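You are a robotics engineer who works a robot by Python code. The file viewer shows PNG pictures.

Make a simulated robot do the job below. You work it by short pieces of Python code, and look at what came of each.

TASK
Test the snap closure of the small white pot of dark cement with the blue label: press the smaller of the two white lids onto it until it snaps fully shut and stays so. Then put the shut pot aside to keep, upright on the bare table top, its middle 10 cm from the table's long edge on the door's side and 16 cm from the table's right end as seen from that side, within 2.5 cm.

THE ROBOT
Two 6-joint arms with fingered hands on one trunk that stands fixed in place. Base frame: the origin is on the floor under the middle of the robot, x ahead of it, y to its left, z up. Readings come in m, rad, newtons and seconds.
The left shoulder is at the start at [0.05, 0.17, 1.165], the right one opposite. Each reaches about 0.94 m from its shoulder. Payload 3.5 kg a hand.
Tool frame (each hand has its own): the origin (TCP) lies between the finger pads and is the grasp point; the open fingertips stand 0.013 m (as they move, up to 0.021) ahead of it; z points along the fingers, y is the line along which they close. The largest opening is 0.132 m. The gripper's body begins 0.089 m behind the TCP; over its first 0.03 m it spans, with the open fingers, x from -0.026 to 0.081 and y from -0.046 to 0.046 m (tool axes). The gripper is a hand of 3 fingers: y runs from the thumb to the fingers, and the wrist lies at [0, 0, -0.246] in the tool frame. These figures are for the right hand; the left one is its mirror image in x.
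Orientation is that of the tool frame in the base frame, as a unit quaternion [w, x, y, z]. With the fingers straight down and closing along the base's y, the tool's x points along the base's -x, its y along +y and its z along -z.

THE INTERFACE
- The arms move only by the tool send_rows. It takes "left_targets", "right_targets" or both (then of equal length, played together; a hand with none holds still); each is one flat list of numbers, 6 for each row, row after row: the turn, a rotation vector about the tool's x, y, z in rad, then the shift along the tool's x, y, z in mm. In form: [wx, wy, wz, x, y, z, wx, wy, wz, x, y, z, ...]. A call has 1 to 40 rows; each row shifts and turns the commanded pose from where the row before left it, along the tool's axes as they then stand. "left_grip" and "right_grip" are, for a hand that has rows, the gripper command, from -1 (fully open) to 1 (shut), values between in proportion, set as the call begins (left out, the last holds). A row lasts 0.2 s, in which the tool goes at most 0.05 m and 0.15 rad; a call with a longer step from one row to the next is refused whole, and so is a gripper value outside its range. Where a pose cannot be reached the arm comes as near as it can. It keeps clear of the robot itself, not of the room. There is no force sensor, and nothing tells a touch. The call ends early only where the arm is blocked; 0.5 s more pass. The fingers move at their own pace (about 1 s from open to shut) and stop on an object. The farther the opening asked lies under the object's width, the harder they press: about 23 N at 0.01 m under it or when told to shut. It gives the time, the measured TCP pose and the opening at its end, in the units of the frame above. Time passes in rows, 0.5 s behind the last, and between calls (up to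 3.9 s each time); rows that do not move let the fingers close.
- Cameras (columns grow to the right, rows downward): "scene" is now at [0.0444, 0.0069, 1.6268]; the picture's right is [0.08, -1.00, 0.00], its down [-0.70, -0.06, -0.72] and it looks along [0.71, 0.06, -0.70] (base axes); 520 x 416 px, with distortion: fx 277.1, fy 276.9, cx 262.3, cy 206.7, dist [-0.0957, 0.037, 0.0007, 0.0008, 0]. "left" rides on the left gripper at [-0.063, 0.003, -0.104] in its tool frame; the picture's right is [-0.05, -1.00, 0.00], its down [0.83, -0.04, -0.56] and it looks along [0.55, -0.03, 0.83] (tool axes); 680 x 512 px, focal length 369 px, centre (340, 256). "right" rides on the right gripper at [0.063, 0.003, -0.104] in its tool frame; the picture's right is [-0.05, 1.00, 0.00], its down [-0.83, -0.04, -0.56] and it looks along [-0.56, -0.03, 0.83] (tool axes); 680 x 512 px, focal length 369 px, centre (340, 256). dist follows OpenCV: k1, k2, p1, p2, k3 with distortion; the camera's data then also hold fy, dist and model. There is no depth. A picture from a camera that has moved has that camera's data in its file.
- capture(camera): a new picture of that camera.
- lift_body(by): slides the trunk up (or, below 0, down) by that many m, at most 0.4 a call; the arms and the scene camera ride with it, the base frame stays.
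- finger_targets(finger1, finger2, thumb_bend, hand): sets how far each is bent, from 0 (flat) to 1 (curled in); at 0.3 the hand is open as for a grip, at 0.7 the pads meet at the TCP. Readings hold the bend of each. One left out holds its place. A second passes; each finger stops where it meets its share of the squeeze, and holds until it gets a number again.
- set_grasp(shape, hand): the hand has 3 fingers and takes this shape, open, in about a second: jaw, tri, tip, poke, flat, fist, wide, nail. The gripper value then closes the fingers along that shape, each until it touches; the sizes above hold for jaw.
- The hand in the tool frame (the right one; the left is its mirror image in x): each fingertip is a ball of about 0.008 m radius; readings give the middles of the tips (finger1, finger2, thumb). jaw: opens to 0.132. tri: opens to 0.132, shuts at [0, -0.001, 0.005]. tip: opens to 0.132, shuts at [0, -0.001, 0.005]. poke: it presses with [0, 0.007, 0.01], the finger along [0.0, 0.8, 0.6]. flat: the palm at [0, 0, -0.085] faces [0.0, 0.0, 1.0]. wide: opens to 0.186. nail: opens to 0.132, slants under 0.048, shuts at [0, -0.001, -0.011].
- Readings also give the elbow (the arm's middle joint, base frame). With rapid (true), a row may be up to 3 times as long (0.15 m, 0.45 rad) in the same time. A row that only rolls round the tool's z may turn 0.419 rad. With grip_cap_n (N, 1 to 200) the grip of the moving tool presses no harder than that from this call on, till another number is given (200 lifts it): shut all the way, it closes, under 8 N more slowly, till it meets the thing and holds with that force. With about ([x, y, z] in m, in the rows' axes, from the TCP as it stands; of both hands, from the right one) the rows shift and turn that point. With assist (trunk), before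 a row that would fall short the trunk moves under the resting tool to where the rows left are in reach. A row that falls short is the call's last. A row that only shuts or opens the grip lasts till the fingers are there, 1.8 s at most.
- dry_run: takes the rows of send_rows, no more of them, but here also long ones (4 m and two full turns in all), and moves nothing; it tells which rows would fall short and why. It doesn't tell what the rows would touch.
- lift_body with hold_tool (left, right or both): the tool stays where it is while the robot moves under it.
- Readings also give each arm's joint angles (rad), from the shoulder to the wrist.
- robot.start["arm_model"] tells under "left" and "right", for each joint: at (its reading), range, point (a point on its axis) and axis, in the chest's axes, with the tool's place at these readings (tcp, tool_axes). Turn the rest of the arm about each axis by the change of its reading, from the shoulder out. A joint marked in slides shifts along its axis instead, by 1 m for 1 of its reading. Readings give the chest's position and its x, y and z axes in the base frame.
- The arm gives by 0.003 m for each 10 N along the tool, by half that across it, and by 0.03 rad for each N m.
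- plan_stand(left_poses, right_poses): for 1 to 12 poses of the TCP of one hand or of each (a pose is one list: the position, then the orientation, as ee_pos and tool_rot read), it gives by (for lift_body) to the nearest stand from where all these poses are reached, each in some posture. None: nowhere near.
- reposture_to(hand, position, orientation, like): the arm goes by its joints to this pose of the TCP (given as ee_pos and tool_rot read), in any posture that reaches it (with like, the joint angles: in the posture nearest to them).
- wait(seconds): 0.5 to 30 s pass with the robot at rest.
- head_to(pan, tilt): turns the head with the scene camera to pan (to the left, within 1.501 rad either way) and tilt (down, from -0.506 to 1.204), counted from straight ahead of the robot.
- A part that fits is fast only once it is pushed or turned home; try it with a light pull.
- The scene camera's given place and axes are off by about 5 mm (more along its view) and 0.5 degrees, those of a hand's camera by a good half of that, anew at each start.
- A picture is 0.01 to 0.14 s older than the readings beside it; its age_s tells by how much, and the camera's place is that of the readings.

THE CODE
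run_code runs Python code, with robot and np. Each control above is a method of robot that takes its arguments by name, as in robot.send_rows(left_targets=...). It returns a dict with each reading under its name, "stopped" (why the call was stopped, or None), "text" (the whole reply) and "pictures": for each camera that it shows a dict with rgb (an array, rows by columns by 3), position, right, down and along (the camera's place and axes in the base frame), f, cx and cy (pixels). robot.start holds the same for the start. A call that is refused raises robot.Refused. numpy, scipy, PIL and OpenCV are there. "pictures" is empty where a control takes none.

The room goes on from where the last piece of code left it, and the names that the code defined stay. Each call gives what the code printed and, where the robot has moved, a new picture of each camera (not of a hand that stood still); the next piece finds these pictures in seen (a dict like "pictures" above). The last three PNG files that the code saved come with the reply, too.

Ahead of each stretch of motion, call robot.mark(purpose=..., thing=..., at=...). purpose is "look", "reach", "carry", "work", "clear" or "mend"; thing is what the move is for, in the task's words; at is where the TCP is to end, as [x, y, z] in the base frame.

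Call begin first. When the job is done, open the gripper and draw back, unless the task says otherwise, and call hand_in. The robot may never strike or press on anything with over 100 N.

Request:
begin()

```text
The code runs in /workdir/runs/start0.
clock: 0.0
left_ee_pos: [0.5888, 0.311, 1.1489]
left_tool_rot: [0.0, 0.0, 1.0, -0.001]
left_grip_width: 0.1317
left_shape: jaw
left_bend: [0.3, 0.3, 0.3]
left_fingertips: [[-0.0116, 0.0733, 0.0049], [0.0127, 0.0739, 0.0051], [0.0009, -0.075, 0.0044]]
left_joint angles: [0.257, 1.965, 0.0, 0.183, 0.0, -1.965, 1.314]
left_elbow: [0.4947, 0.2864, 1.3576]
right_ee_pos: [0.5368, -0.2307, 1.1518]
right_tool_rot: [0.004, 0.0, 1.0, 0.001]
right_grip_width: 0.1318
right_shape: jaw
right_bend: [0.3, 0.3, 0.3]
right_fingertips: [[0.0125, 0.0737, 0.005], [-0.0121, 0.0745, 0.0052], [0.0003, -0.0752, 0.0049]]
right_joint angles: [0.126, 2.018, 0.0, 0.122, 0.0, -2.011, -1.696]
right_elbow: [0.4457, -0.2204, 1.3536]
trunk travel left (down, up): [-0.65, 0.06]
chest position: [0.0009, -0.0008, 1.1638]
chest axes: [[1.0, -0.0002, -0.0002], [0.0002, 1.0, -0.0001], [0.0002, 0.0001, 1.0]]
head pan, tilt: [0.079, 0.773]
at 0 s; pictures: scene, right, left
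```

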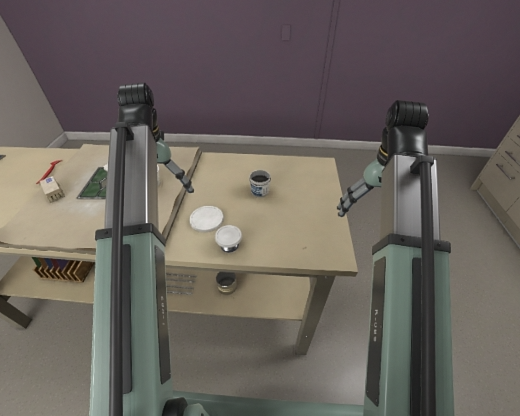

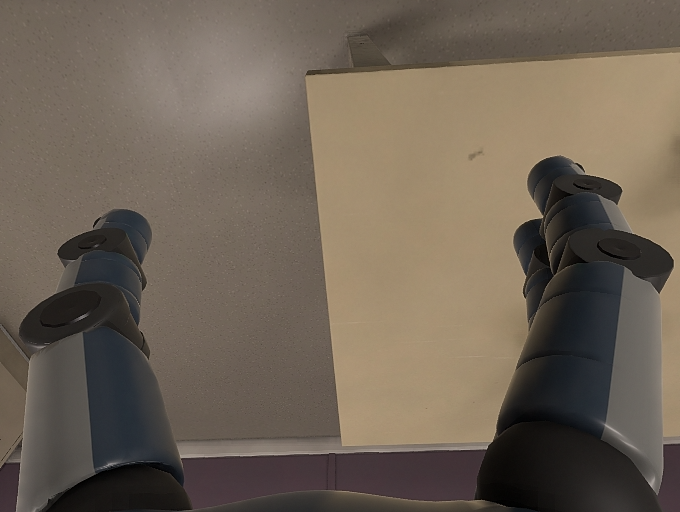

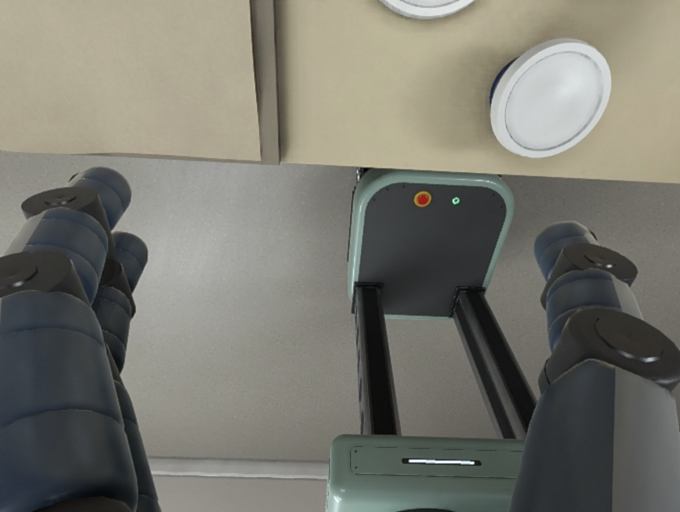

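```python
from PIL import Image
import cv2, json
st=robot.start
print(st.keys())
P=st['pictures']
for k,v in P.items():
    print(k,{a:(b if a!='rgb' else b.shape) for a,b in v.items()})
print(json.dumps(st['arm_model'],default=str)[:4000])
def crop(p,box,s,name):
    im=Image.fromarray(p['rgb']).crop(box)
    im=im.resize((int(im.width*s),int(im.height*s)),Image.LANCZOS); im.save(name)
crop(P['scene'],(0,0,520,416),2.5,'a.png')
crop(P['scene'],(170,140,370,300),6,'b.png')
```

```text
dict_keys(['stopped', 'text', 'clock', 'left_ee_pos', 'left_tool_rot', 'left_grip_width', 'left_shape', 'left_bend', 'left_fingertips', 'left_joint angles', 'left_elbow', 'right_ee_pos', 'right_tool_rot', 'right_grip_width', 'right_shape', 'right_bend', 'right_fingertips', 'right_joint angles', 'right_elbow', 'trunk travel left (down, up)', 'chest position', 'chest axes', 'head pan, tilt', 'pictures', 'arm_model'])
scene {'position': array([0.0444, 0.0069, 1.6268]), 'right': array([ 7.870e-02, -9.969e-01,  1.000e-04]), 'down': array([-0.6967, -0.055 , -0.7153]), 'along': array([ 0.713 ,  0.0562, -0.6989]), 'f': 277.1, 'cx': 262.3, 'cy': 206.7, 'fy': 276.9, 'dist': array([-0.0957,  0.037 ,  0.0007,  0.0008,  0.    ]), 'model': 'radial', 'age_s': 0.073, 'rgb': (416, 520, 3)}
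right {'position': array([ 0.4732, -0.2281,  1.255 ]), 'right': array([ 5.330e-02,  9.986e-01, -4.000e-04]), 'down': array([ 0.8264, -0.0439,  0.5613]), 'along': array([ 0.5606, -0.0303, -0.8276]), 'f': 369.4, 'cx': 340.0, 'cy': 256.0, 'age_s': 0.095, 'rgb': (512, 680, 3)}
left {'position': array([0.6529, 0.314 , 1.254 ]), 'right': array([ 0.0512, -0.9987, -0.0012]), 'down': array([-0.8309, -0.0432,  0.5549]), 'along': array([-0.5541, -0.0275, -0.832 ]), 'f': 369.4, 'cx': 340.0, 'cy': 256.0, 'age_s': 0.073, 'rgb': (512, 680, 3)}
{"left": {"at": [0.25639, 1.96454, 0.0, 0.18274, 0.0, -1.96454, 1.31406], "range": [[-1.8675, 1.8675], [0.66323, 2.40855], [0.0, 0.0], [0.0, 0.27925], [-2.86234, 2.86234], [-2.00713, 2.00713], [-3.00197, 3.00197]], "point": [[0.0498, 0.1699, -0.1293], [0.0498, 0.1699, 0.0007], [0.3178, 0.2401, 0.1159], [0.4989, 0.2876, 0.1937], [0.4989, 0.2876, 0.1937], [0.5882, 0.311, 0.2321], [0.5883, 0.3111, 0.1671]], "axis": [[-0.0002, -0.0001, 1.0], [0.2536, -0.9673, -0.0001], [0.0, 0.0, 0.0], [0.8932, 0.2342, 0.3839], [-0.8932, -0.2342, -0.3839], [0.2536, -0.9673, -0.0001], [-0.0002, -0.0002, 1.0]], "slides": [false, false, false, true, false, false, false], "tcp": [0.5883, 0.3111, -0.0142], "tool_axes": [[-1.0, 0.0003, -0.0002], [0.0003, 1.0, 0.0002], [0.0002, 0.0002, -1.0]]}, "right": {"at": [0.12584, 2.01778, 0.0, 0.12182, 0.0007, -2.00992, -1.69594], "range": [[-1.8675, 1.8675], [0.66323, 2.40855], [0.0, 0.0], [0.0, 0.27925], [-2.86234, 2.86234], [-2.00713, 2.00713], [-3.00197, 3.00197]], "point": [[0.0498, -0.1701, -0.1293], [0.0498, -0.1701, 0.0007], [0.3182, -0.2041, 0.1304], [0.445, -0.2201, 0.1917], [0.445, -0.2201, 0.1917], [0.5345, -0.2314, 0.2349], [0.535, -0.2315, 0.1699]], "axis": [[0.0002, 0.0001, -1.0], [-0.1255, -0.9921, -0.0001], [0.0, 0.0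, 0.0], [0.8946, -0.1132, 0.4324], [0.8946, -0.1132, 0.4324], [-0.1252, -0.9921, -0.0007], [0.008, -0.0003, -1.0]], "slides": [false, false, false, true, false, false, false], "tcp": [0.5364, -0.2315, -0.0114], "tool_axes": [[-1.0, 0.0004, -0.008], [0.0004, 1.0, -0.0002], [0.008, -0.0003, -1.0]]}}
at 0 s; pictures: a.png, b.png
```

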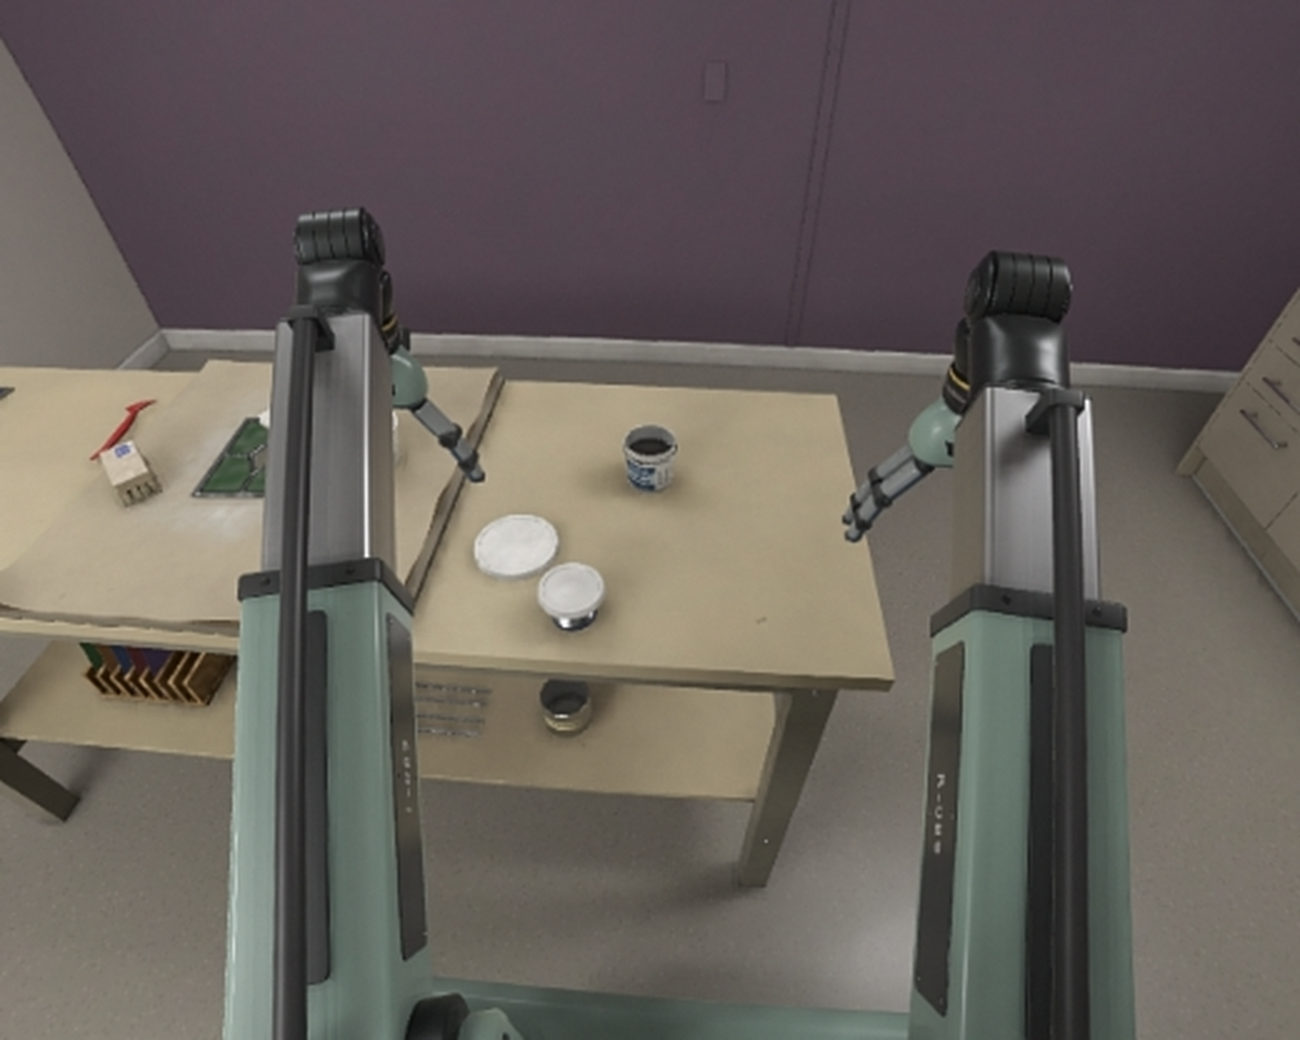

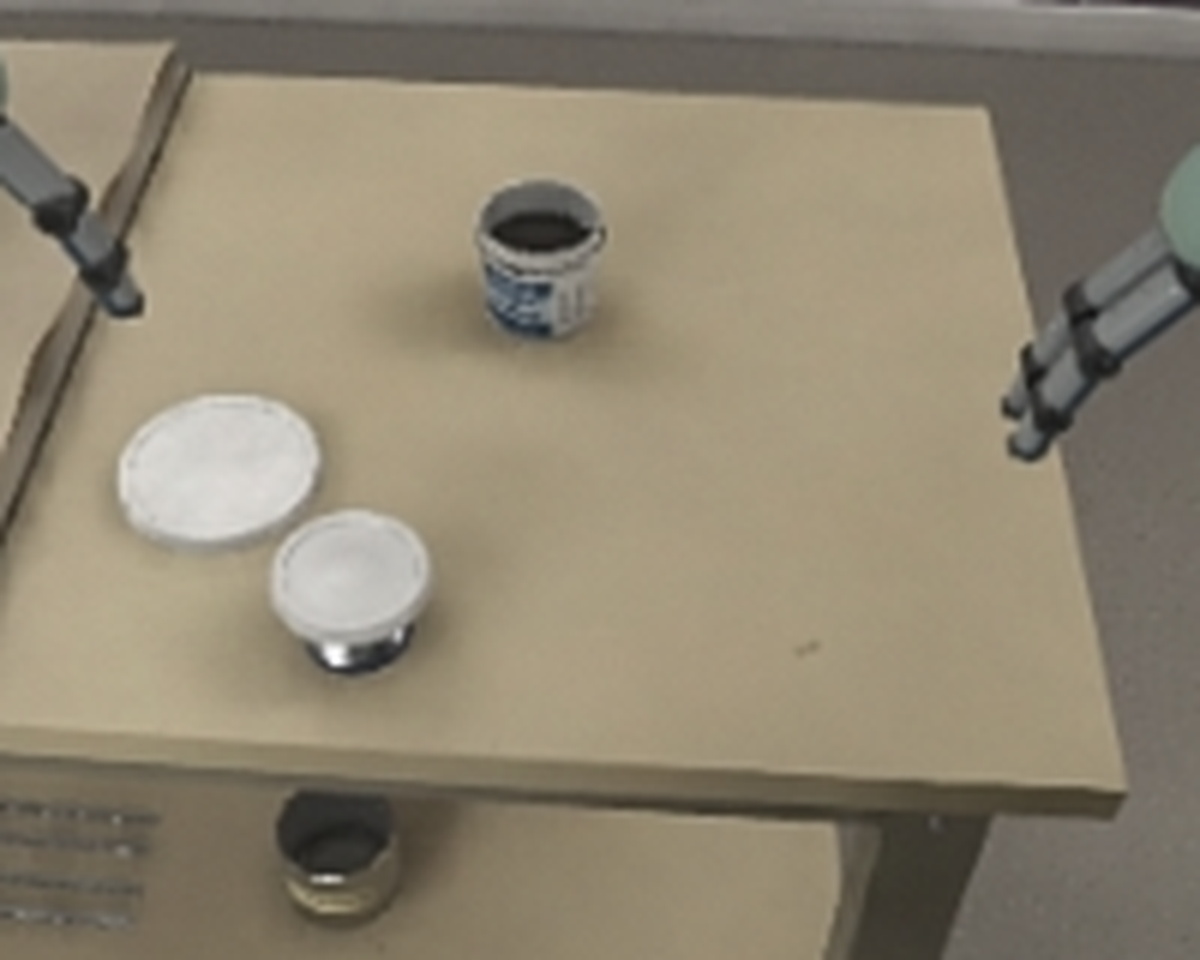

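```python
def ray(p,u,v):
    if 'dist' in p and p.get('dist') is not None:
        K=np.array([[p['f'],0,p['cx']],[0,p.get('fy',p['f']),p['cy']],[0,0,1]])
        x,y=cv2.undistortPoints(np.array([[[u,v]]],float),K,np.array(p['dist'],float))[0,0]
    else:
        x=(u-p['cx'])/p['f']; y=(v-p['cy'])/p['f']
    d=x*np.array(p['right'])+y*np.array(p['down'])+np.array(p['along'])
    return np.array(p['position'],float),d/np.linalg.norm(d)
def proj(p,X):
    X=np.atleast_2d(X)-np.array(p['position'])
    c=np.stack([X@np.array(p['right']),X@np.array(p['down']),X@np.array(p['along'])],1)
    x=c[:,0]/c[:,2]; y=c[:,1]/c[:,2]
    if p.get('dist') is not None:
        k1,k2,p1,p2,k3=p['dist']; r2=x*x+y*y; rad=1+k1*r2+k2*r2**2+k3*r2**3
        x,y=x*rad+2*p1*x*y+p2*(r2+2*x*x), y*rad+p1*(r2+2*y*y)+2*p2*x*y
    return np.stack([p['f']*x+p['cx'],p.get('fy',p['f'])*y+p['cy']],1)
def onz(p,u,v,z):
    o,d=ray(p,u,v); return o+d*(z-o[2])/d[2]
def tri(*obs):
    A=np.zeros((3,3));b=np.zeros(3);rs=[]
    for p,u,v in obs:
        o,d=ray(p,u,v);M=np.eye(3)-np.outer(d,d);A+=M;b+=M@o;rs.append((o,M))
    X=np.linalg.solve(A,b)
    return X,[round(float(np.linalg.norm(M@(X-o))),4) for o,M in rs]
np.set_printoptions(precision=4,suppress=True)
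S0,R0,L0=P['scene'],P['right'],P['left']
print(tri((S0,357,271.2),(R0,305.5,75.5)))
print(tri((S0,334.2,157.2),(R0,342,446)))
print(tri((S0,304,247.7),(R0,475,154)))
print(tri((S0,228,235.7),(L0,551,97)))
crop(L0,(340,0,680,220),4,'a.png')
crop(R0,(280,20,440,120),6,'b.png')
crop(S0,(240,160,282,204),20,'c.png')
```

```text
(array([ 0.5259, -0.2546,  0.896 ]), [0.0075, 0.0075])
(array([ 1.2402, -0.2646,  0.8349]), [0.0009, 0.0009])
(array([ 0.6124, -0.0915,  0.8819]), [0.0067, 0.0067])
(array([0.6018, 0.155 , 0.9489]), [0.0065, 0.0065])
at 0 s; pictures: a.png, b.png, c.png
```

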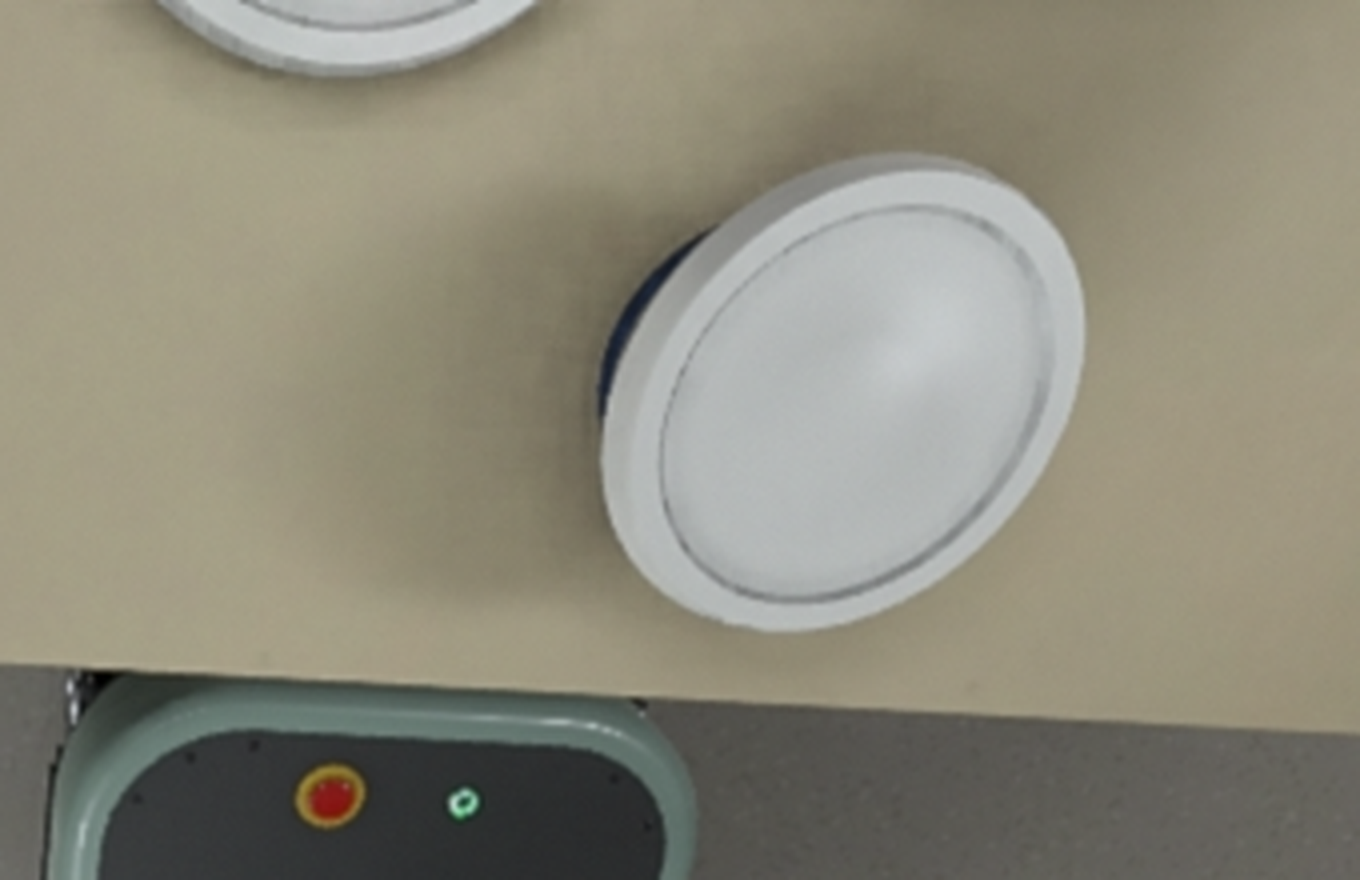

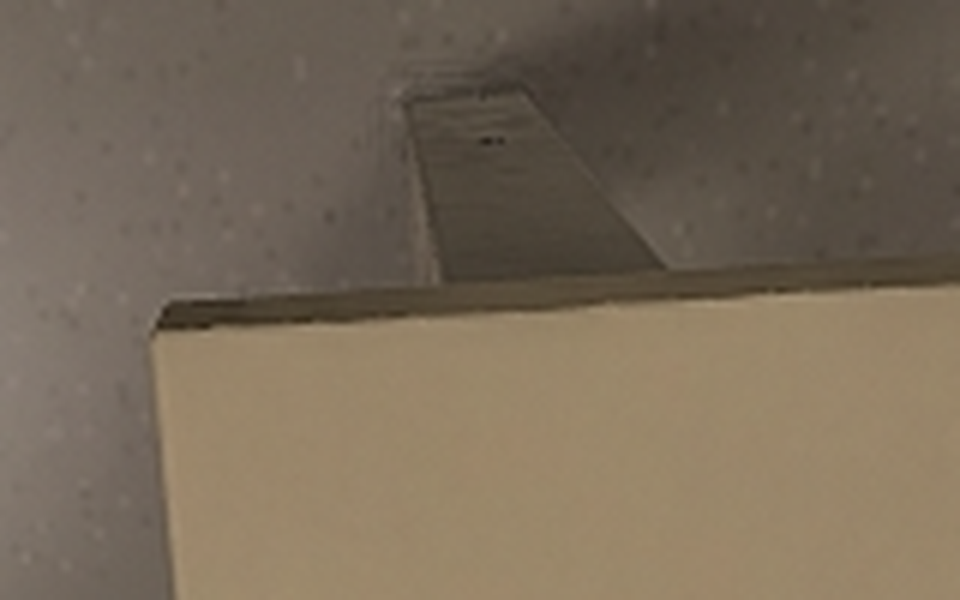

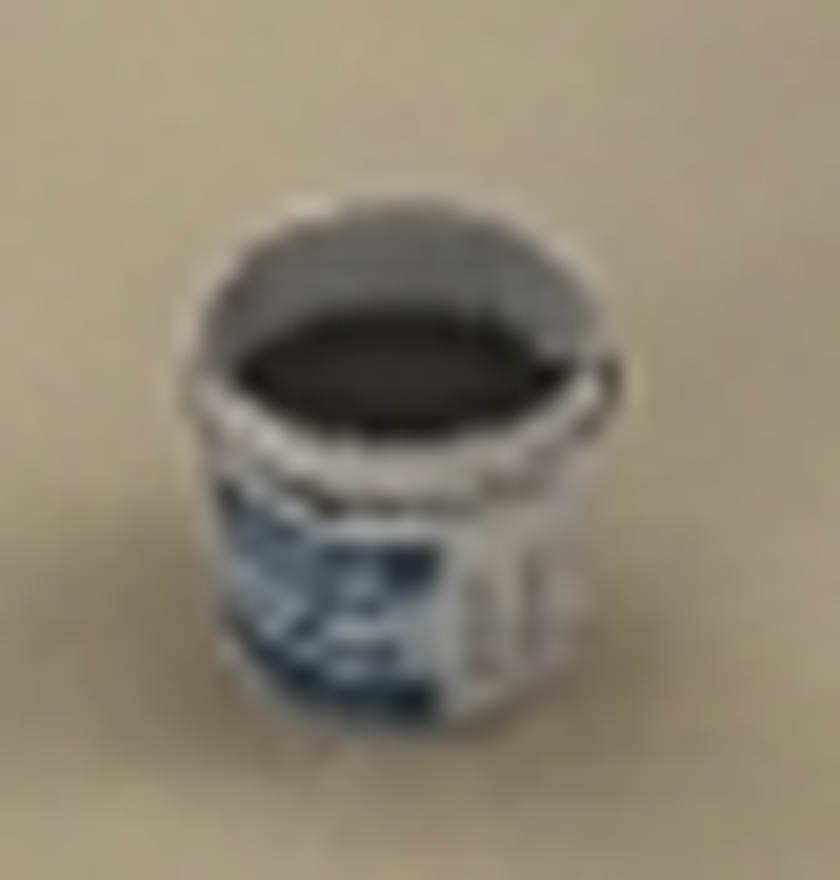

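```python
robot.mark(purpose="look",thing="the door",at=list(map(float,st['right_ee_pos'])))
r=robot.head_to(pan=-1.5,tilt=0.3)
print(r['text'])
print(r['pictures'].keys())
```

```text
clock: 2.0
left_ee_pos: [0.5889, 0.3112, 1.1491]
left_tool_rot: [0.0, 0.0, 1.0, -0.001]
left_grip_width: 0.1317
left_shape: jaw
left_bend: [0.3, 0.3, 0.3]
left_fingertips: [[-0.0116, 0.0733, 0.0049], [0.0127, 0.0739, 0.0051], [0.0009, -0.075, 0.0044]]
left_joint angles: [0.257, 1.965, 0.0, 0.183, 0.0, -1.965, 1.314]
left_elbow: [0.4947, 0.2864, 1.3576]
right_ee_pos: [0.537, -0.2305, 1.152]
right_tool_rot: [0.004, 0.0, 1.0, 0.001]
right_grip_width: 0.1318
right_shape: jaw
right_bend: [0.3, 0.3, 0.3]
right_fingertips: [[0.0125, 0.0737, 0.005], [-0.0121, 0.0745, 0.0052], [0.0003, -0.0752, 0.0049]]
right_joint angles: [0.126, 2.018, 0.0, 0.122, 0.0, -2.011, -1.696]
right_elbow: [0.4457, -0.2204, 1.3536]
trunk travel left (down, up): [-0.65, 0.06]
chest position: [0.0009, -0.0008, 1.1638]
chest axes: [[1.0, 0.0, -0.0001], [0.0, 1.0, -0.0001], [0.0001, 0.0001, 1.0]]
head pan, tilt: [-1.497, 0.298]
dict_keys([])
at 2 s; pictures: scene
```

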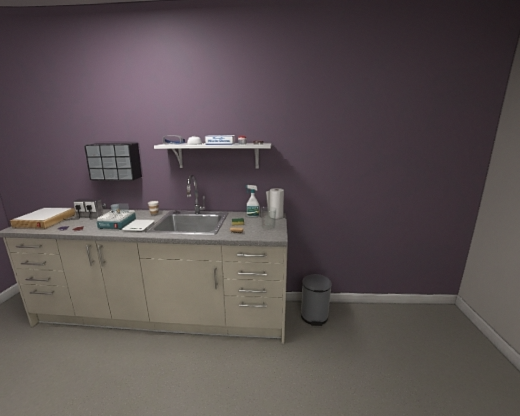

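```python
SR=seen['scene']
r=robot.head_to(pan=1.5,tilt=0.3)
```

```text
at 5 s; pictures: scene
```

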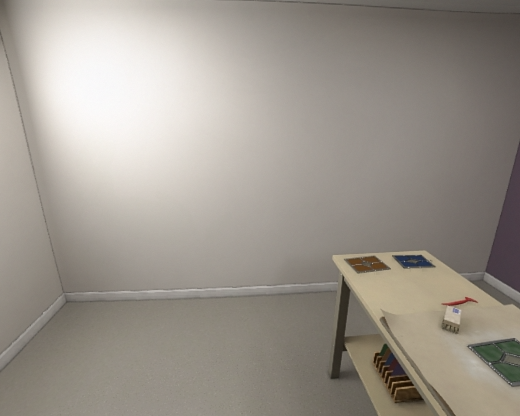

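```python
SL=seen['scene']
r=robot.head_to(pan=0.05,tilt=0.72)
S1=robot.capture(camera='scene')['pictures']['scene']
for z in (0.86,0.88,0.9):
    print(z,'corners',onz(S0,357,271.2,z),onz(S0,334.2,157.2,z),onz(R0,305.5,75.5,z),onz(R0,342,446,z))
    print('pot base front',onz(S0,260,196.0,z),'rim',onz(S0,259.6,176,z+0.07))
    print('L edge',onz(L0,345,166,z),onz(L0,670,183,z))
    print('big lid',onz(S0,206,218,z+.01))
crop(S1,(150,130,390,310),5,'a.png')
```

```text
0.86 corners [ 0.553  -0.2603  0.86  ] [ 1.2009 -0.2553  0.86  ] [ 0.5276 -0.2647  0.86  ] [ 1.1959 -0.2629  0.86  ]
pot base front [0.8889 0.083  0.86  ] rim [0.9325 0.0879 0.93  ]
L edge [0.5099 0.3016 0.86  ] [ 0.5091 -0.0668  0.86  ]
big lid [0.739  0.2744 0.87  ]
0.88 corners [ 0.5397 -0.2534  0.88  ] [ 1.1707 -0.2485  0.88  ] [ 0.5249 -0.2629  0.88  ] [ 1.1593 -0.2611  0.88  ]
pot base front [0.8669 0.081  0.88  ] rim [0.907  0.0856 0.95  ]
L edge [0.5172 0.3022 0.88  ] [ 0.5164 -0.0475  0.88  ]
big lid [0.7207 0.2673 0.89  ]
0.9 corners [ 0.5265 -0.2464  0.9   ] [ 1.1406 -0.2416  0.9   ] [ 0.5221 -0.261   0.9   ] [ 1.1227 -0.2594  0.9   ]
pot base front [0.8449 0.079  0.9   ] rim [0.8816 0.0833 0.97  ]
L edge [0.5244 0.3028 0.9   ] [ 0.5237 -0.0281  0.9   ]
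big lid [0.7023 0.2603 0.91  ]
at 7 s; pictures: scene, a.png
```

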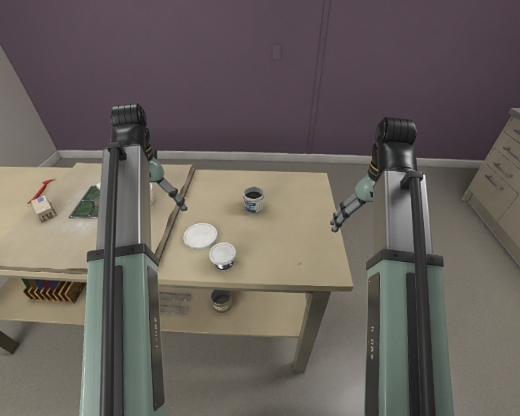

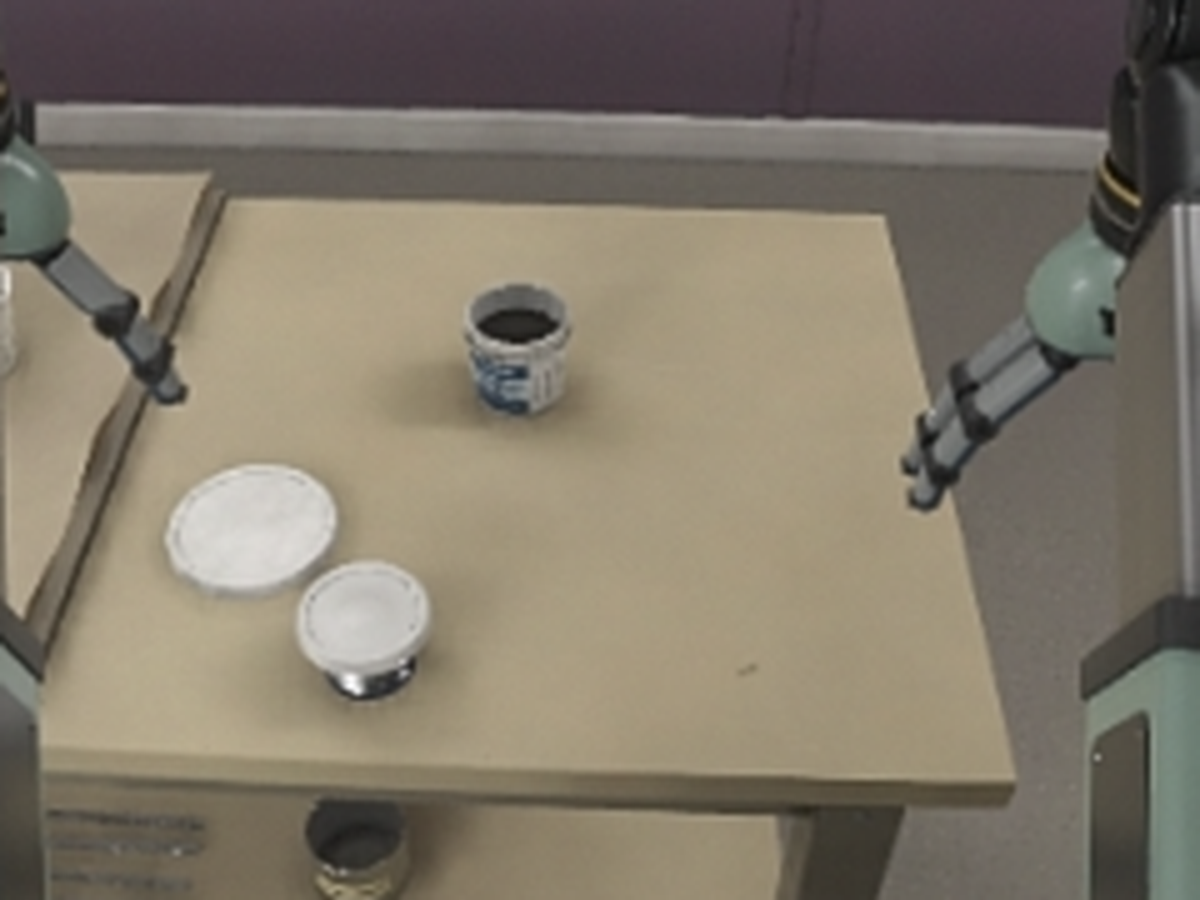

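```python
from scipy.spatial.transform import Rotation as Rot, Slerp
def q2R(q): return Rot.from_quat([q[1],q[2],q[3],q[0]]).as_matrix()
def R2q(R):
    x,y,z,w=Rot.from_matrix(R).as_quat(); return [float(w),float(x),float(y),float(z)]
def Rta(t,a):
    t=np.radians(t);a=np.radians(a)
    z=np.array([np.sin(t)*np.cos(a),np.sin(t)*np.sin(a),-np.cos(t)]);y=np.array([-np.sin(a),np.cos(a),0.])
    return np.stack([np.cross(y,z),y,z],1)
def pose(r,h): return np.array(r[h+'_ee_pos'],float),q2R(r[h+'_tool_rot'])
def path(p0,R0,wps,vmax=0.04,wmax=0.12,n=None,blend=True):
    """smooth path through waypoints [(p,R),...]; returns list of poses"""
    ps=[np.array(p0,float)]+[np.array(w[0],float) for w in wps]; Rs=[R0]+[w[1] for w in wps]
    seg=[max(np.linalg.norm(ps[i+1]-ps[i])/vmax,Rot.from_matrix(Rs[i].T@Rs[i+1]).magnitude()/wmax,1e-4) for i in range(len(wps))]
    s=np.concatenate([[0],np.cumsum(seg)])
    N=n or max(2,int(np.ceil(s[-1]*1.35))+1)
    u=np.linspace(0,1,2001); a=0.25
    v=np.where(u<a,0.5-0.5*np.cos(np.pi*u/a),np.where(u>1-a,0.5-0.5*np.cos(np.pi*(1-u)/a),1.0)); c=np.cumsum(v); c=(c-c[0])/(c[-1]-c[0])
    ss=np.interp(np.arange(1,N+1)/N,u,c)*s[-1]
    sl=Slerp(s,Rot.from_matrix(np.array(Rs))); PS=np.array(ps)
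    f=lambda x:np.array([np.interp(x,s,PS[:,k]) for k in range(3)])
    out=[]
    for x in ss:
        x=min(x,s[-1]); w=min(x,s[-1]-x,0.4*min(seg)+0.3) if blend and len(wps)>1 else 0
        p=np.mean([f(x+d) for d in np.linspace(-w,w,9)],0)
        out.append((p,sl([x]).as_matrix()[0]))
    return out
def rows(p0,R0,poses):
    o=[];p,R=np.array(p0,float),R0
    for p1,R1 in poses:
        o+=list(Rot.from_matrix(R.T@R1).as_rotvec())+list(1000*R.T@(p1-p)); p,R=p1,R1
    return [float(x) for x in o]
CMD={h:pose(r,h) for h in ('left','right')}
def dry(h,wps,**k):
    ps=path(*CMD[h],wps,**k); d=robot.dry_run(**{h+'_targets':rows(*CMD[h],ps)}); print(len(ps),'rows;',d['text'][:900]); return d
def show(r,h):
    p,R=pose(r,h); print(h,'stopped',r['stopped'],'t',r['clock'],'pos',p,'err mm',(p-CMD[h][0])*1000,'rot err',Rot.from_matrix(R@CMD[h][1].T).as_rotvec(),'w',r[h+'_grip_width'],'q',r[h+'_joint angles'],'chest',r['chest position'])
def go(h,wps,grip=None,pre=0,post=0,extra={},**k):
    global last
    ps=[CMD[h]]*pre+(path(*CMD[h],wps,**k) if wps else [])
    ps=ps+[ps[-1] if ps else CMD[h]]*post
    a={h+'_targets':rows(*CMD[h],ps)}
    if grip is not None: a[h+'_grip']=grip
    last=robot.send_rows(**a,**extra); CMD[h]=ps[-1]; show(last,h); return last
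print(robot.plan_stand(left_poses=[[0.885,0.07,0.98]+R2q(Rta(0,0))])['text'])
pot0=np.array([0.885,0.07,0.94]); aR=16
uR=np.array([np.cos(np.radians(aR)),np.sin(np.radians(aR)),0])
pre=pot0-0.10*uR+[0,0,0.045]
dry('right',[(pre,Rta(55,aR)),(pot0,Rta(55,aR)),(pot0+[0,0,0.02],Rta(55,aR)),(np.array([0.68,0.03,0.96]),Rta(55,40))])
```

```text
by: None
27 rows; every row is in reach
right fingertips at the last pose, as now bent (base frame): [[0.63, 0.083, 0.947], [0.641, 0.092, 0.967], [0.73, -0.027, 0.958]]
at 7 s; pictures: scene
```

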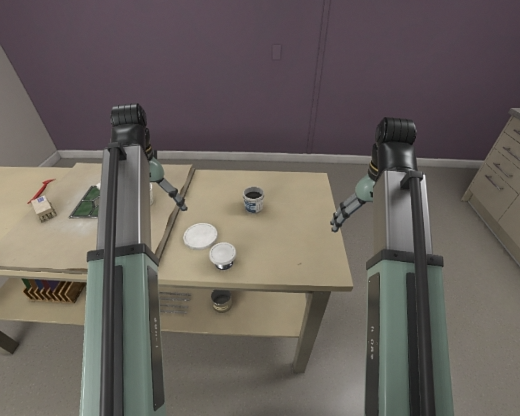

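```python
robot.mark(purpose="reach",thing="the small white pot of dark cement",at=[0.885,0.07,0.94])
go('right',[(pre,Rta(55,aR))])
```

```text
right stopped None t 11.0 pos [0.7899 0.0422 0.9832] err mm [ 1.0262 -0.2363 -1.8   ] rot err [-0.0026 -0.002   0.0042] w 0.1318 q [-0.278, 1.503, 0.0, 0.15, 0.002, -0.541, -1.576] chest [0.001, -0.0005, 1.1638]
at 11 s; pictures: scene, right
```

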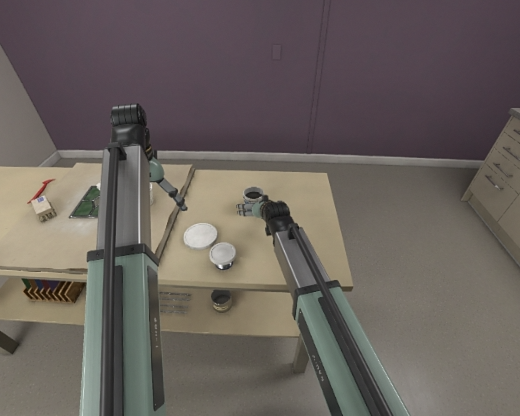

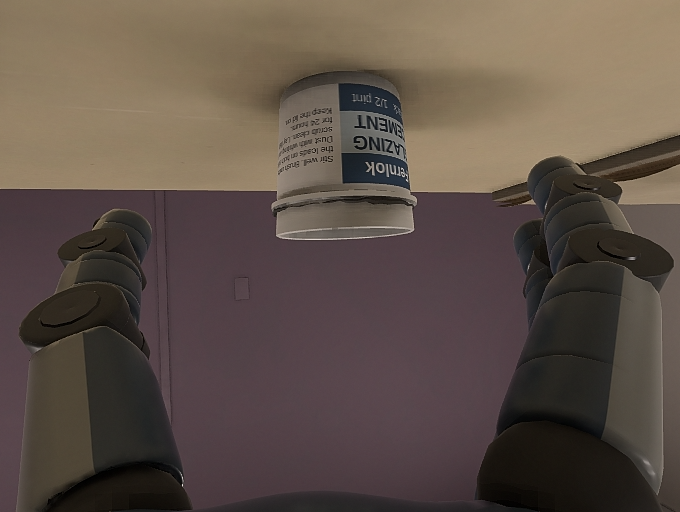

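```python
R1=seen['right']; S2=seen['scene']
print({a:b for a,b in R1.items() if a!='rgb'})
def cropg(p,box,s,name,pts=None,gain=1.0,flip=False):
    x0,y0,x1,y1=box
    im=cv2.resize(p['rgb'][y0:y1,x0:x1],None,fx=s,fy=s,interpolation=cv2.INTER_CUBIC)
    im=np.clip(im.astype(float)*gain,0,255).astype(np.uint8).copy()
    for P_,col in (pts or []):
        for u,v in P_:
            cv2.circle(im,(int(round((u-x0+0.5)*s-0.5)),int(round((v-y0+0.5)*s-0.5))),1,col,-1)
    if flip: im=im[::-1,::-1]
    Image.fromarray(im).save(name)
cropg(R1,(250,55,440,255),6,'a.png',gain=1.5)
```

```text
{'position': array([0.6724, 0.0109, 0.992 ]), 'right': array([-0.2483,  0.9679,  0.0384]), 'down': array([ 0.0317, -0.0314,  0.999 ]), 'along': array([ 0.9682,  0.2493, -0.0229]), 'f': 369.4, 'cx': 340.0, 'cy': 256.0, 'age_s': 0.066}
at 11 s; pictures: a.png
```

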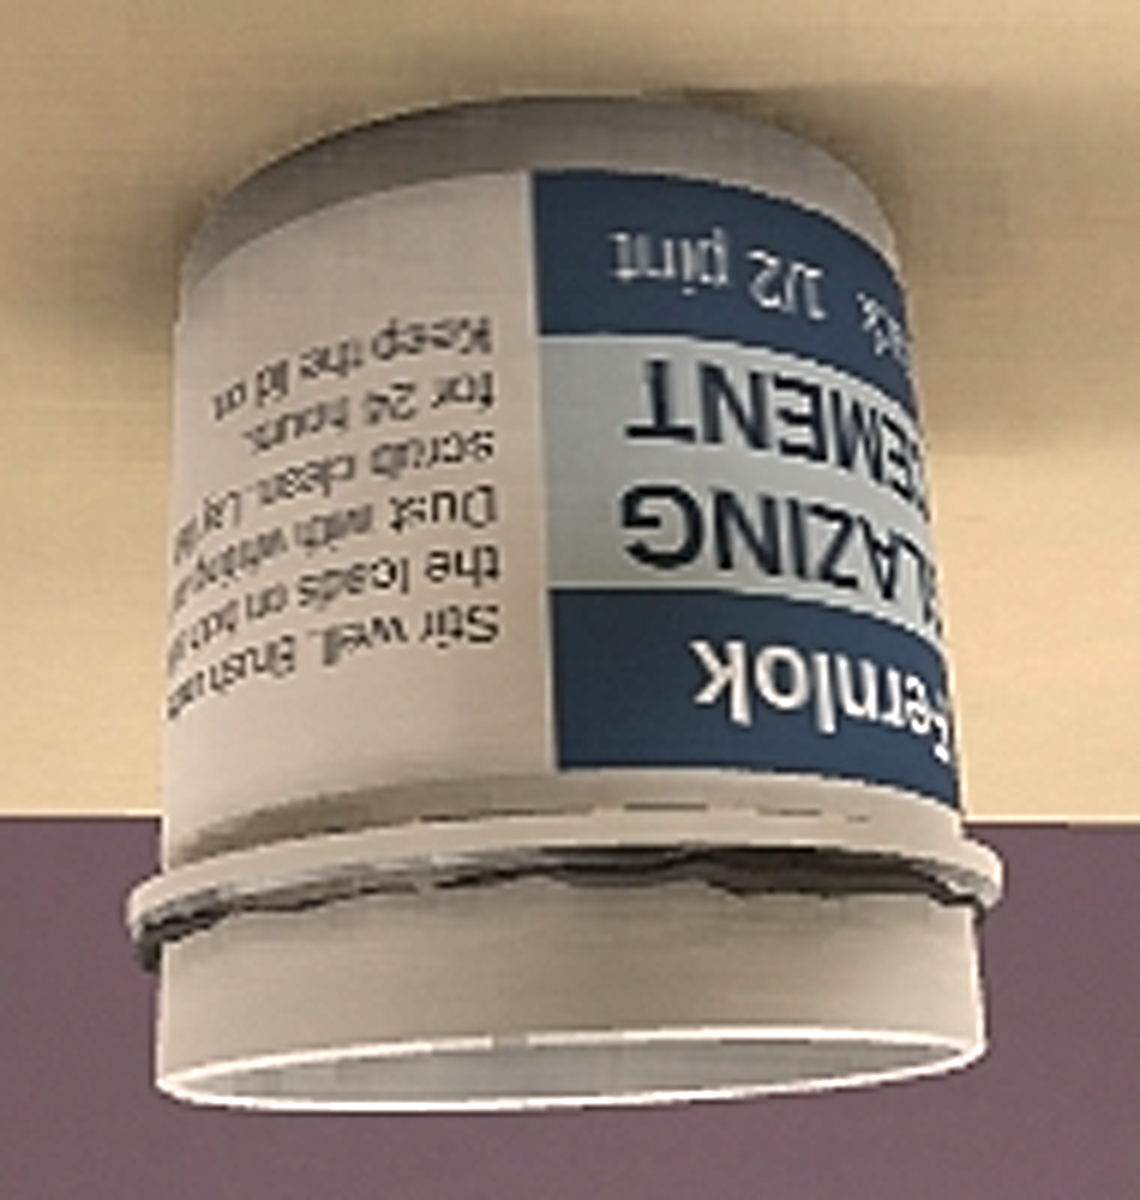

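```python
from scipy.optimize import least_squares
def zp(pts,x0,y0,s): return np.array([(x0+(a+.5)/s-.5,y0+(b+.5)/s-.5) for a,b in pts])
TH=np.linspace(0,2*np.pi,1440,endpoint=False)
def circ(x,y,z,r,th=TH): return np.stack([x+r*np.cos(th),y+r*np.sin(th),z+0*th],1)
def cres(p,c,pts):
    Q=proj(p,circ(*c)); return np.array([np.min(np.linalg.norm(Q-q,axis=1)) for q in pts])
base=zp([(185,262),(240,185),(330,135),(440,105),(560,96),(680,106),(790,145),(860,195),(897,260)],250,55,6)
rim=zp([(156,1083),(400,1112),(600,1106),(800,1088),(986,1048),(400,1042),(600,1032),(800,1025),(250,1057)],250,55,6)
for zt in (0.895,0.90,0.905):
    f=lambda v:np.concatenate([cres(R1,(v[0],v[1],zt,v[2]),base),cres(R1,(v[0],v[1],v[3],v[4]),rim)])
    s=least_squares(f,[0.885,0.07,0.036,0.975,0.04],diff_step=1e-4,x_scale=0.001); print(zt,s.x,np.sqrt(np.mean(s.fun**2)))
    print(' far edge',onz(R1,250,190.7,zt),onz(R1,440,191.5,zt),onz(R1,20,188.7,zt), 'R0',onz(R0,345,446,zt),onz(R0,480,441.5,zt))
print(tri((R1,*proj(R1,[s.x[0],s.x[1],s.x[3]])[0]),(S0,259.6,176)))
```

```text
0.895 [0.883  0.0683 0.0348 0.9739 0.0405] 0.6937680729045109
 far edge [1.1476 0.0197 0.895 ] [1.137  0.2791 0.895 ] [ 1.152  -0.2267  0.895 ] R0 [ 1.1321 -0.2544  0.895 ] [ 1.1299 -0.013   0.895 ]
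0.9 [0.8722 0.0653 0.033  0.9749 0.0386] 0.6945569016544535
 far edge [1.1231 0.0193 0.9   ] [1.1131 0.2652 0.9   ] [ 1.1273 -0.2145  0.9   ] R0 [ 1.123 -0.254  0.9  ] [ 1.1208 -0.016   0.9   ]
0.905 [0.8613 0.0623 0.0312 0.9758 0.0364] 0.6920599750300769
 far edge [1.0986 0.0188 0.905 ] [1.0891 0.2514 0.905 ] [ 1.1025 -0.2022  0.905 ] R0 [ 1.1138 -0.2537  0.905 ] [ 1.1117 -0.019   0.905 ]
(array([0.8836, 0.0761, 0.9719]), [0.0077, 0.0077])
at 11 s; pictures: none, as the robot has not moved
```

```python
g=np.array([0.874,0.0665,0.937])
go('right',[(g,Rta(55,aR))],vmax=0.03)
R2=None
```

```text
right stopped None t 12.7 pos [0.8749 0.066  0.9359] err mm [ 0.9 -0.5 -1.1] rot err [-0.0026 -0.002   0.0042] w 0.1318 q [-0.278, 1.438, 0.0, 0.241, 0.002, -0.478, -1.578] chest [0.0011, -0.0005, 1.1638]
at 13 s; pictures: scene, right
```

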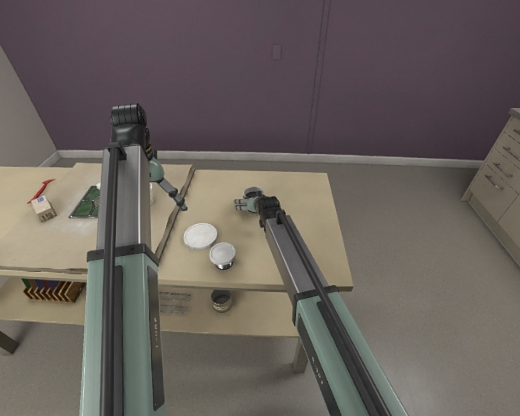

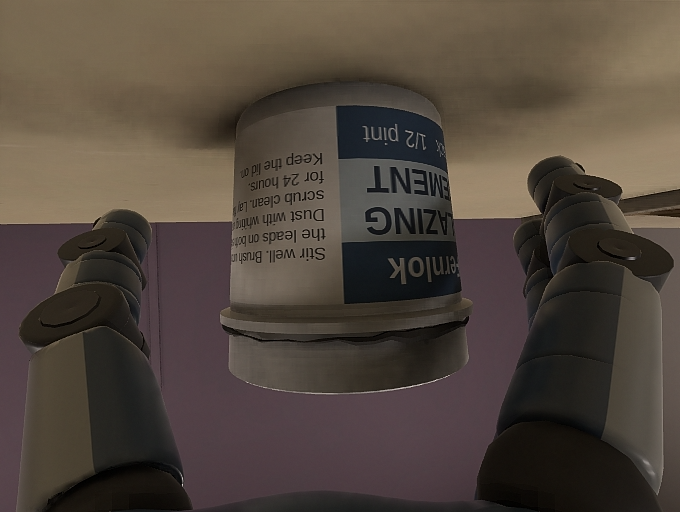

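```python
R2=seen['right']
cropg(R2,(205,70,485,410),4,'a.png',gain=1.8)
print(tri((R1,*zp([(530,172)],250,55,6)[0]),(R2,336,105.5)),tri((R1,*zp([(558,770)],250,55,6)[0]),(R2,344,303.5)))
```

```text
(array([0.8337, 0.0548, 0.9092]), [0.0002, 0.0002]) (array([0.8404, 0.0568, 0.9535]), [0.0, 0.0])
at 13 s; pictures: a.png
```

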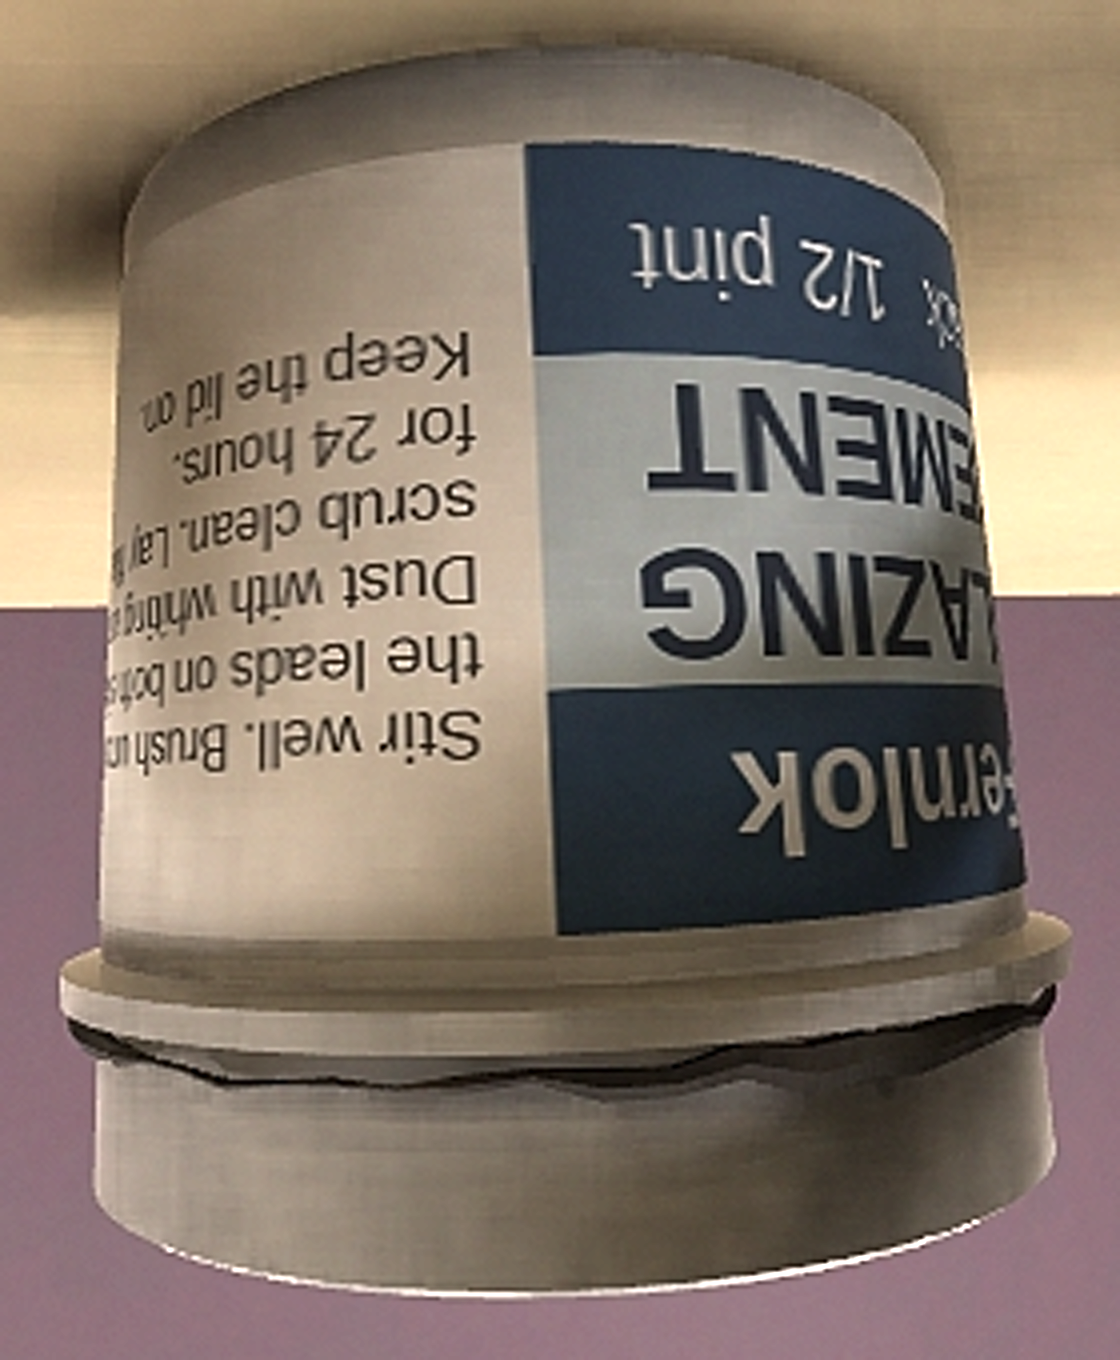

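```python
base2=zp([(126,222),(150,170),(230,112),(380,62),(560,45),(720,56),(850,98),(915,150),(942,205)],205,70,4)
rim2=zp([(95,1185),(130,1228),(220,1268),(380,1294),(520,1299),(700,1288),(870,1257),(990,1214),(1055,1160)],205,70,4)
ledge2=zp([(60,1000),(130,1030),(300,1051),(500,1056),(750,1042),(950,1010),(1068,970)],205,70,4)
def f(v): return np.concatenate([cres(R1,(v[0],v[1],v[5],v[2]),base),cres(R1,(v[0],v[1],v[3],v[4]),rim),cres(R2,(v[0],v[1],v[5],v[2]),base2),cres(R2,(v[0],v[1],v[3],v[4]),rim2),cres(R2,(v[0],v[1],v[6],v[7]),ledge2)])
s=least_squares(f,[0.875,0.066,0.034,0.975,0.039,0.9,0.961,0.042],diff_step=1e-4,x_scale=0.001); print(s.x,np.sqrt(np.mean(s.fun**2))); print(s.fun.round(1))
```

```text
[0.8773 0.0669 0.0336 0.9744 0.0388 0.898  0.9598 0.0406] 0.987323559361983
[0.8 1.  1.6 1.9 1.7 1.3 0.2 1.1 1.  0.8 1.  0.8 0.1 0.8 0.2 0.1 0.9 0.3
 0.6 1.  0.7 0.4 0.3 0.2 1.4 2.8 1.3 1.  1.6 0.2 0.9 1.  0.6 0.3 1.  0.5
 0.2 0.9 0.2 0.9 0.7 0.7 0. ]
at 13 s; pictures: none, as the robot has not moved
```

```python
go('right',[],grip=1,pre=4,extra={'grip_cap_n':15})
print(last['right_fingertips'],last['right_bend'])
```

```text
right stopped None t 16.7 pos [0.8753 0.066  0.9357] err mm [ 1.3 -0.5 -1.3] rot err [-0.0034 -0.0022  0.0016] w 0.0667 q [-0.278, 1.438, 0.0, 0.241, 0.003, -0.478, -1.578] chest [0.0011, -0.0005, 1.1638]
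[[0.012, 0.0431, 0.005], [-0.0125, 0.0424, 0.0053], [0.0003, -0.0405, 0.0039]] [0.49, 0.49, 0.51]
at 17 s; pictures: scene, right
```

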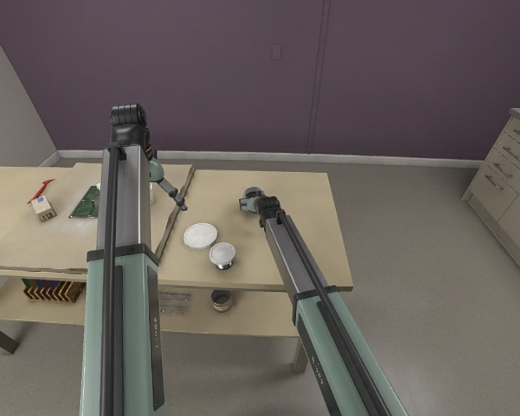

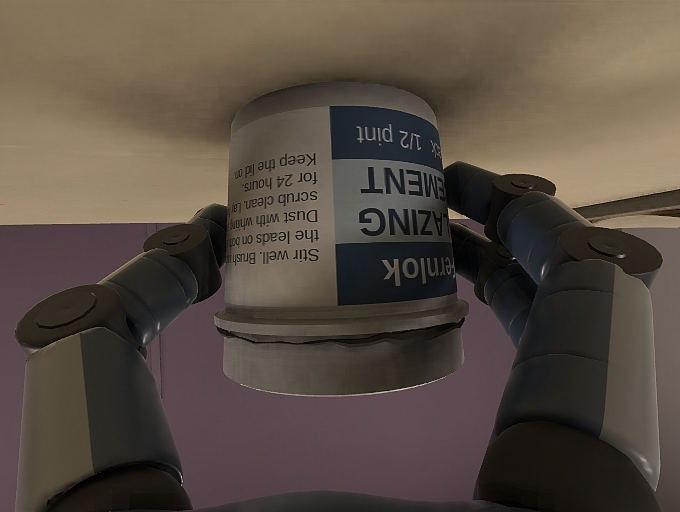

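```python
R3=seen['right']
W=np.array([0.688,0.018,0.937]); aW=45
robot.mark(purpose="carry",thing="the small white pot of dark cement, to where its lid can be pressed straight down",at=list(map(float,W)))
wps=[(g+[-0.005,0,0.025],Rta(55,aR)),(W+[0.005,0,0.025],Rta(55,aW)),(W+[0,0,0.0],Rta(55,aW))]
d=dry('right',wps,vmax=0.025)
if 'every row' in d['text']: go('right',wps,vmax=0.025)
```

```text
14 rows; every row is in reach
right fingertips at the last pose, as now bent (base frame): [[0.655, 0.045, 0.924], [0.665, 0.055, 0.944], [0.719, -0.01, 0.935]]
right stopped None t 20.0 pos [0.6877 0.0167 0.9371] err mm [-0.3 -1.3  0.1] rot err [-0.0047 -0.0003  0.001 ] w 0.0667 q [-0.089, 1.401, 0.0, 0.082, 0.846, -0.771, -2.704] chest [0.0011, -0.0006, 1.1638]
at 20 s; pictures: scene, right
```

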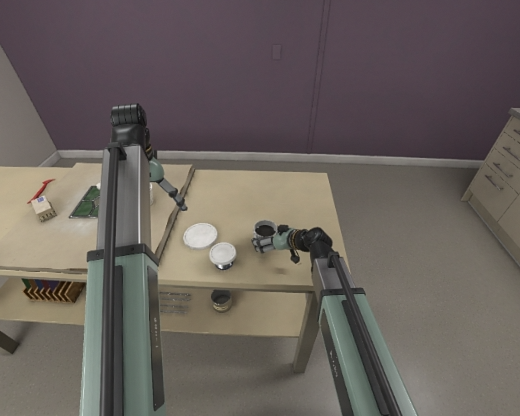

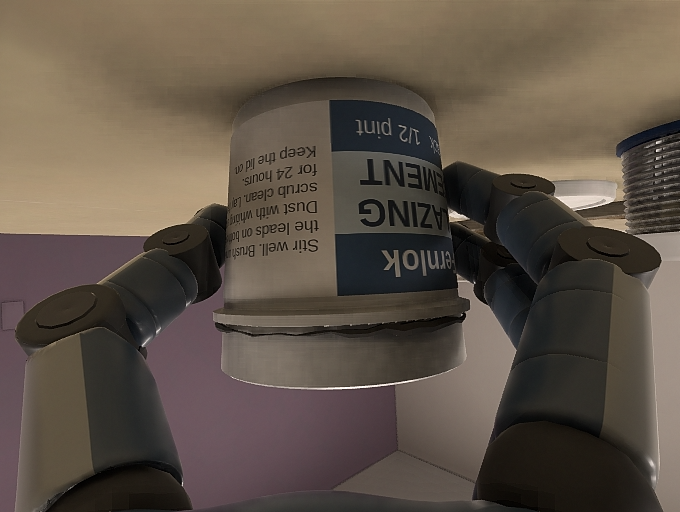

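```python
uW=np.array([np.cos(np.radians(aW)),np.sin(np.radians(aW)),0])
back=W-0.085*uW+[0,0,0.028]
robot.mark(purpose="clear",thing="the small white pot of dark cement",at=list(map(float,back)))
d=dry('right',[(back,Rta(55,aW))],vmax=0.03)
if 'every row' in d['text']: go('right',[(back,Rta(55,aW))],grip=-1,pre=3,vmax=0.03)
```

```text
6 rows; every row is in reach
right fingertips at the last pose, as now bent (base frame): [[0.595, -0.015, 0.952], [0.605, -0.005, 0.972], [0.659, -0.07, 0.963]]
right stopped None t 23.7 pos [ 0.6268 -0.0443  0.9666] err mm [-1.0959 -2.1959  1.6   ] rot err [-0.0047 -0.0003  0.001 ] w 0.1319 q [0.037, 1.442, 0.0, 0.017, 0.874, -0.89, -2.77] chest [0.0009, -0.0007, 1.1638]
at 24 s; pictures: scene, right
```

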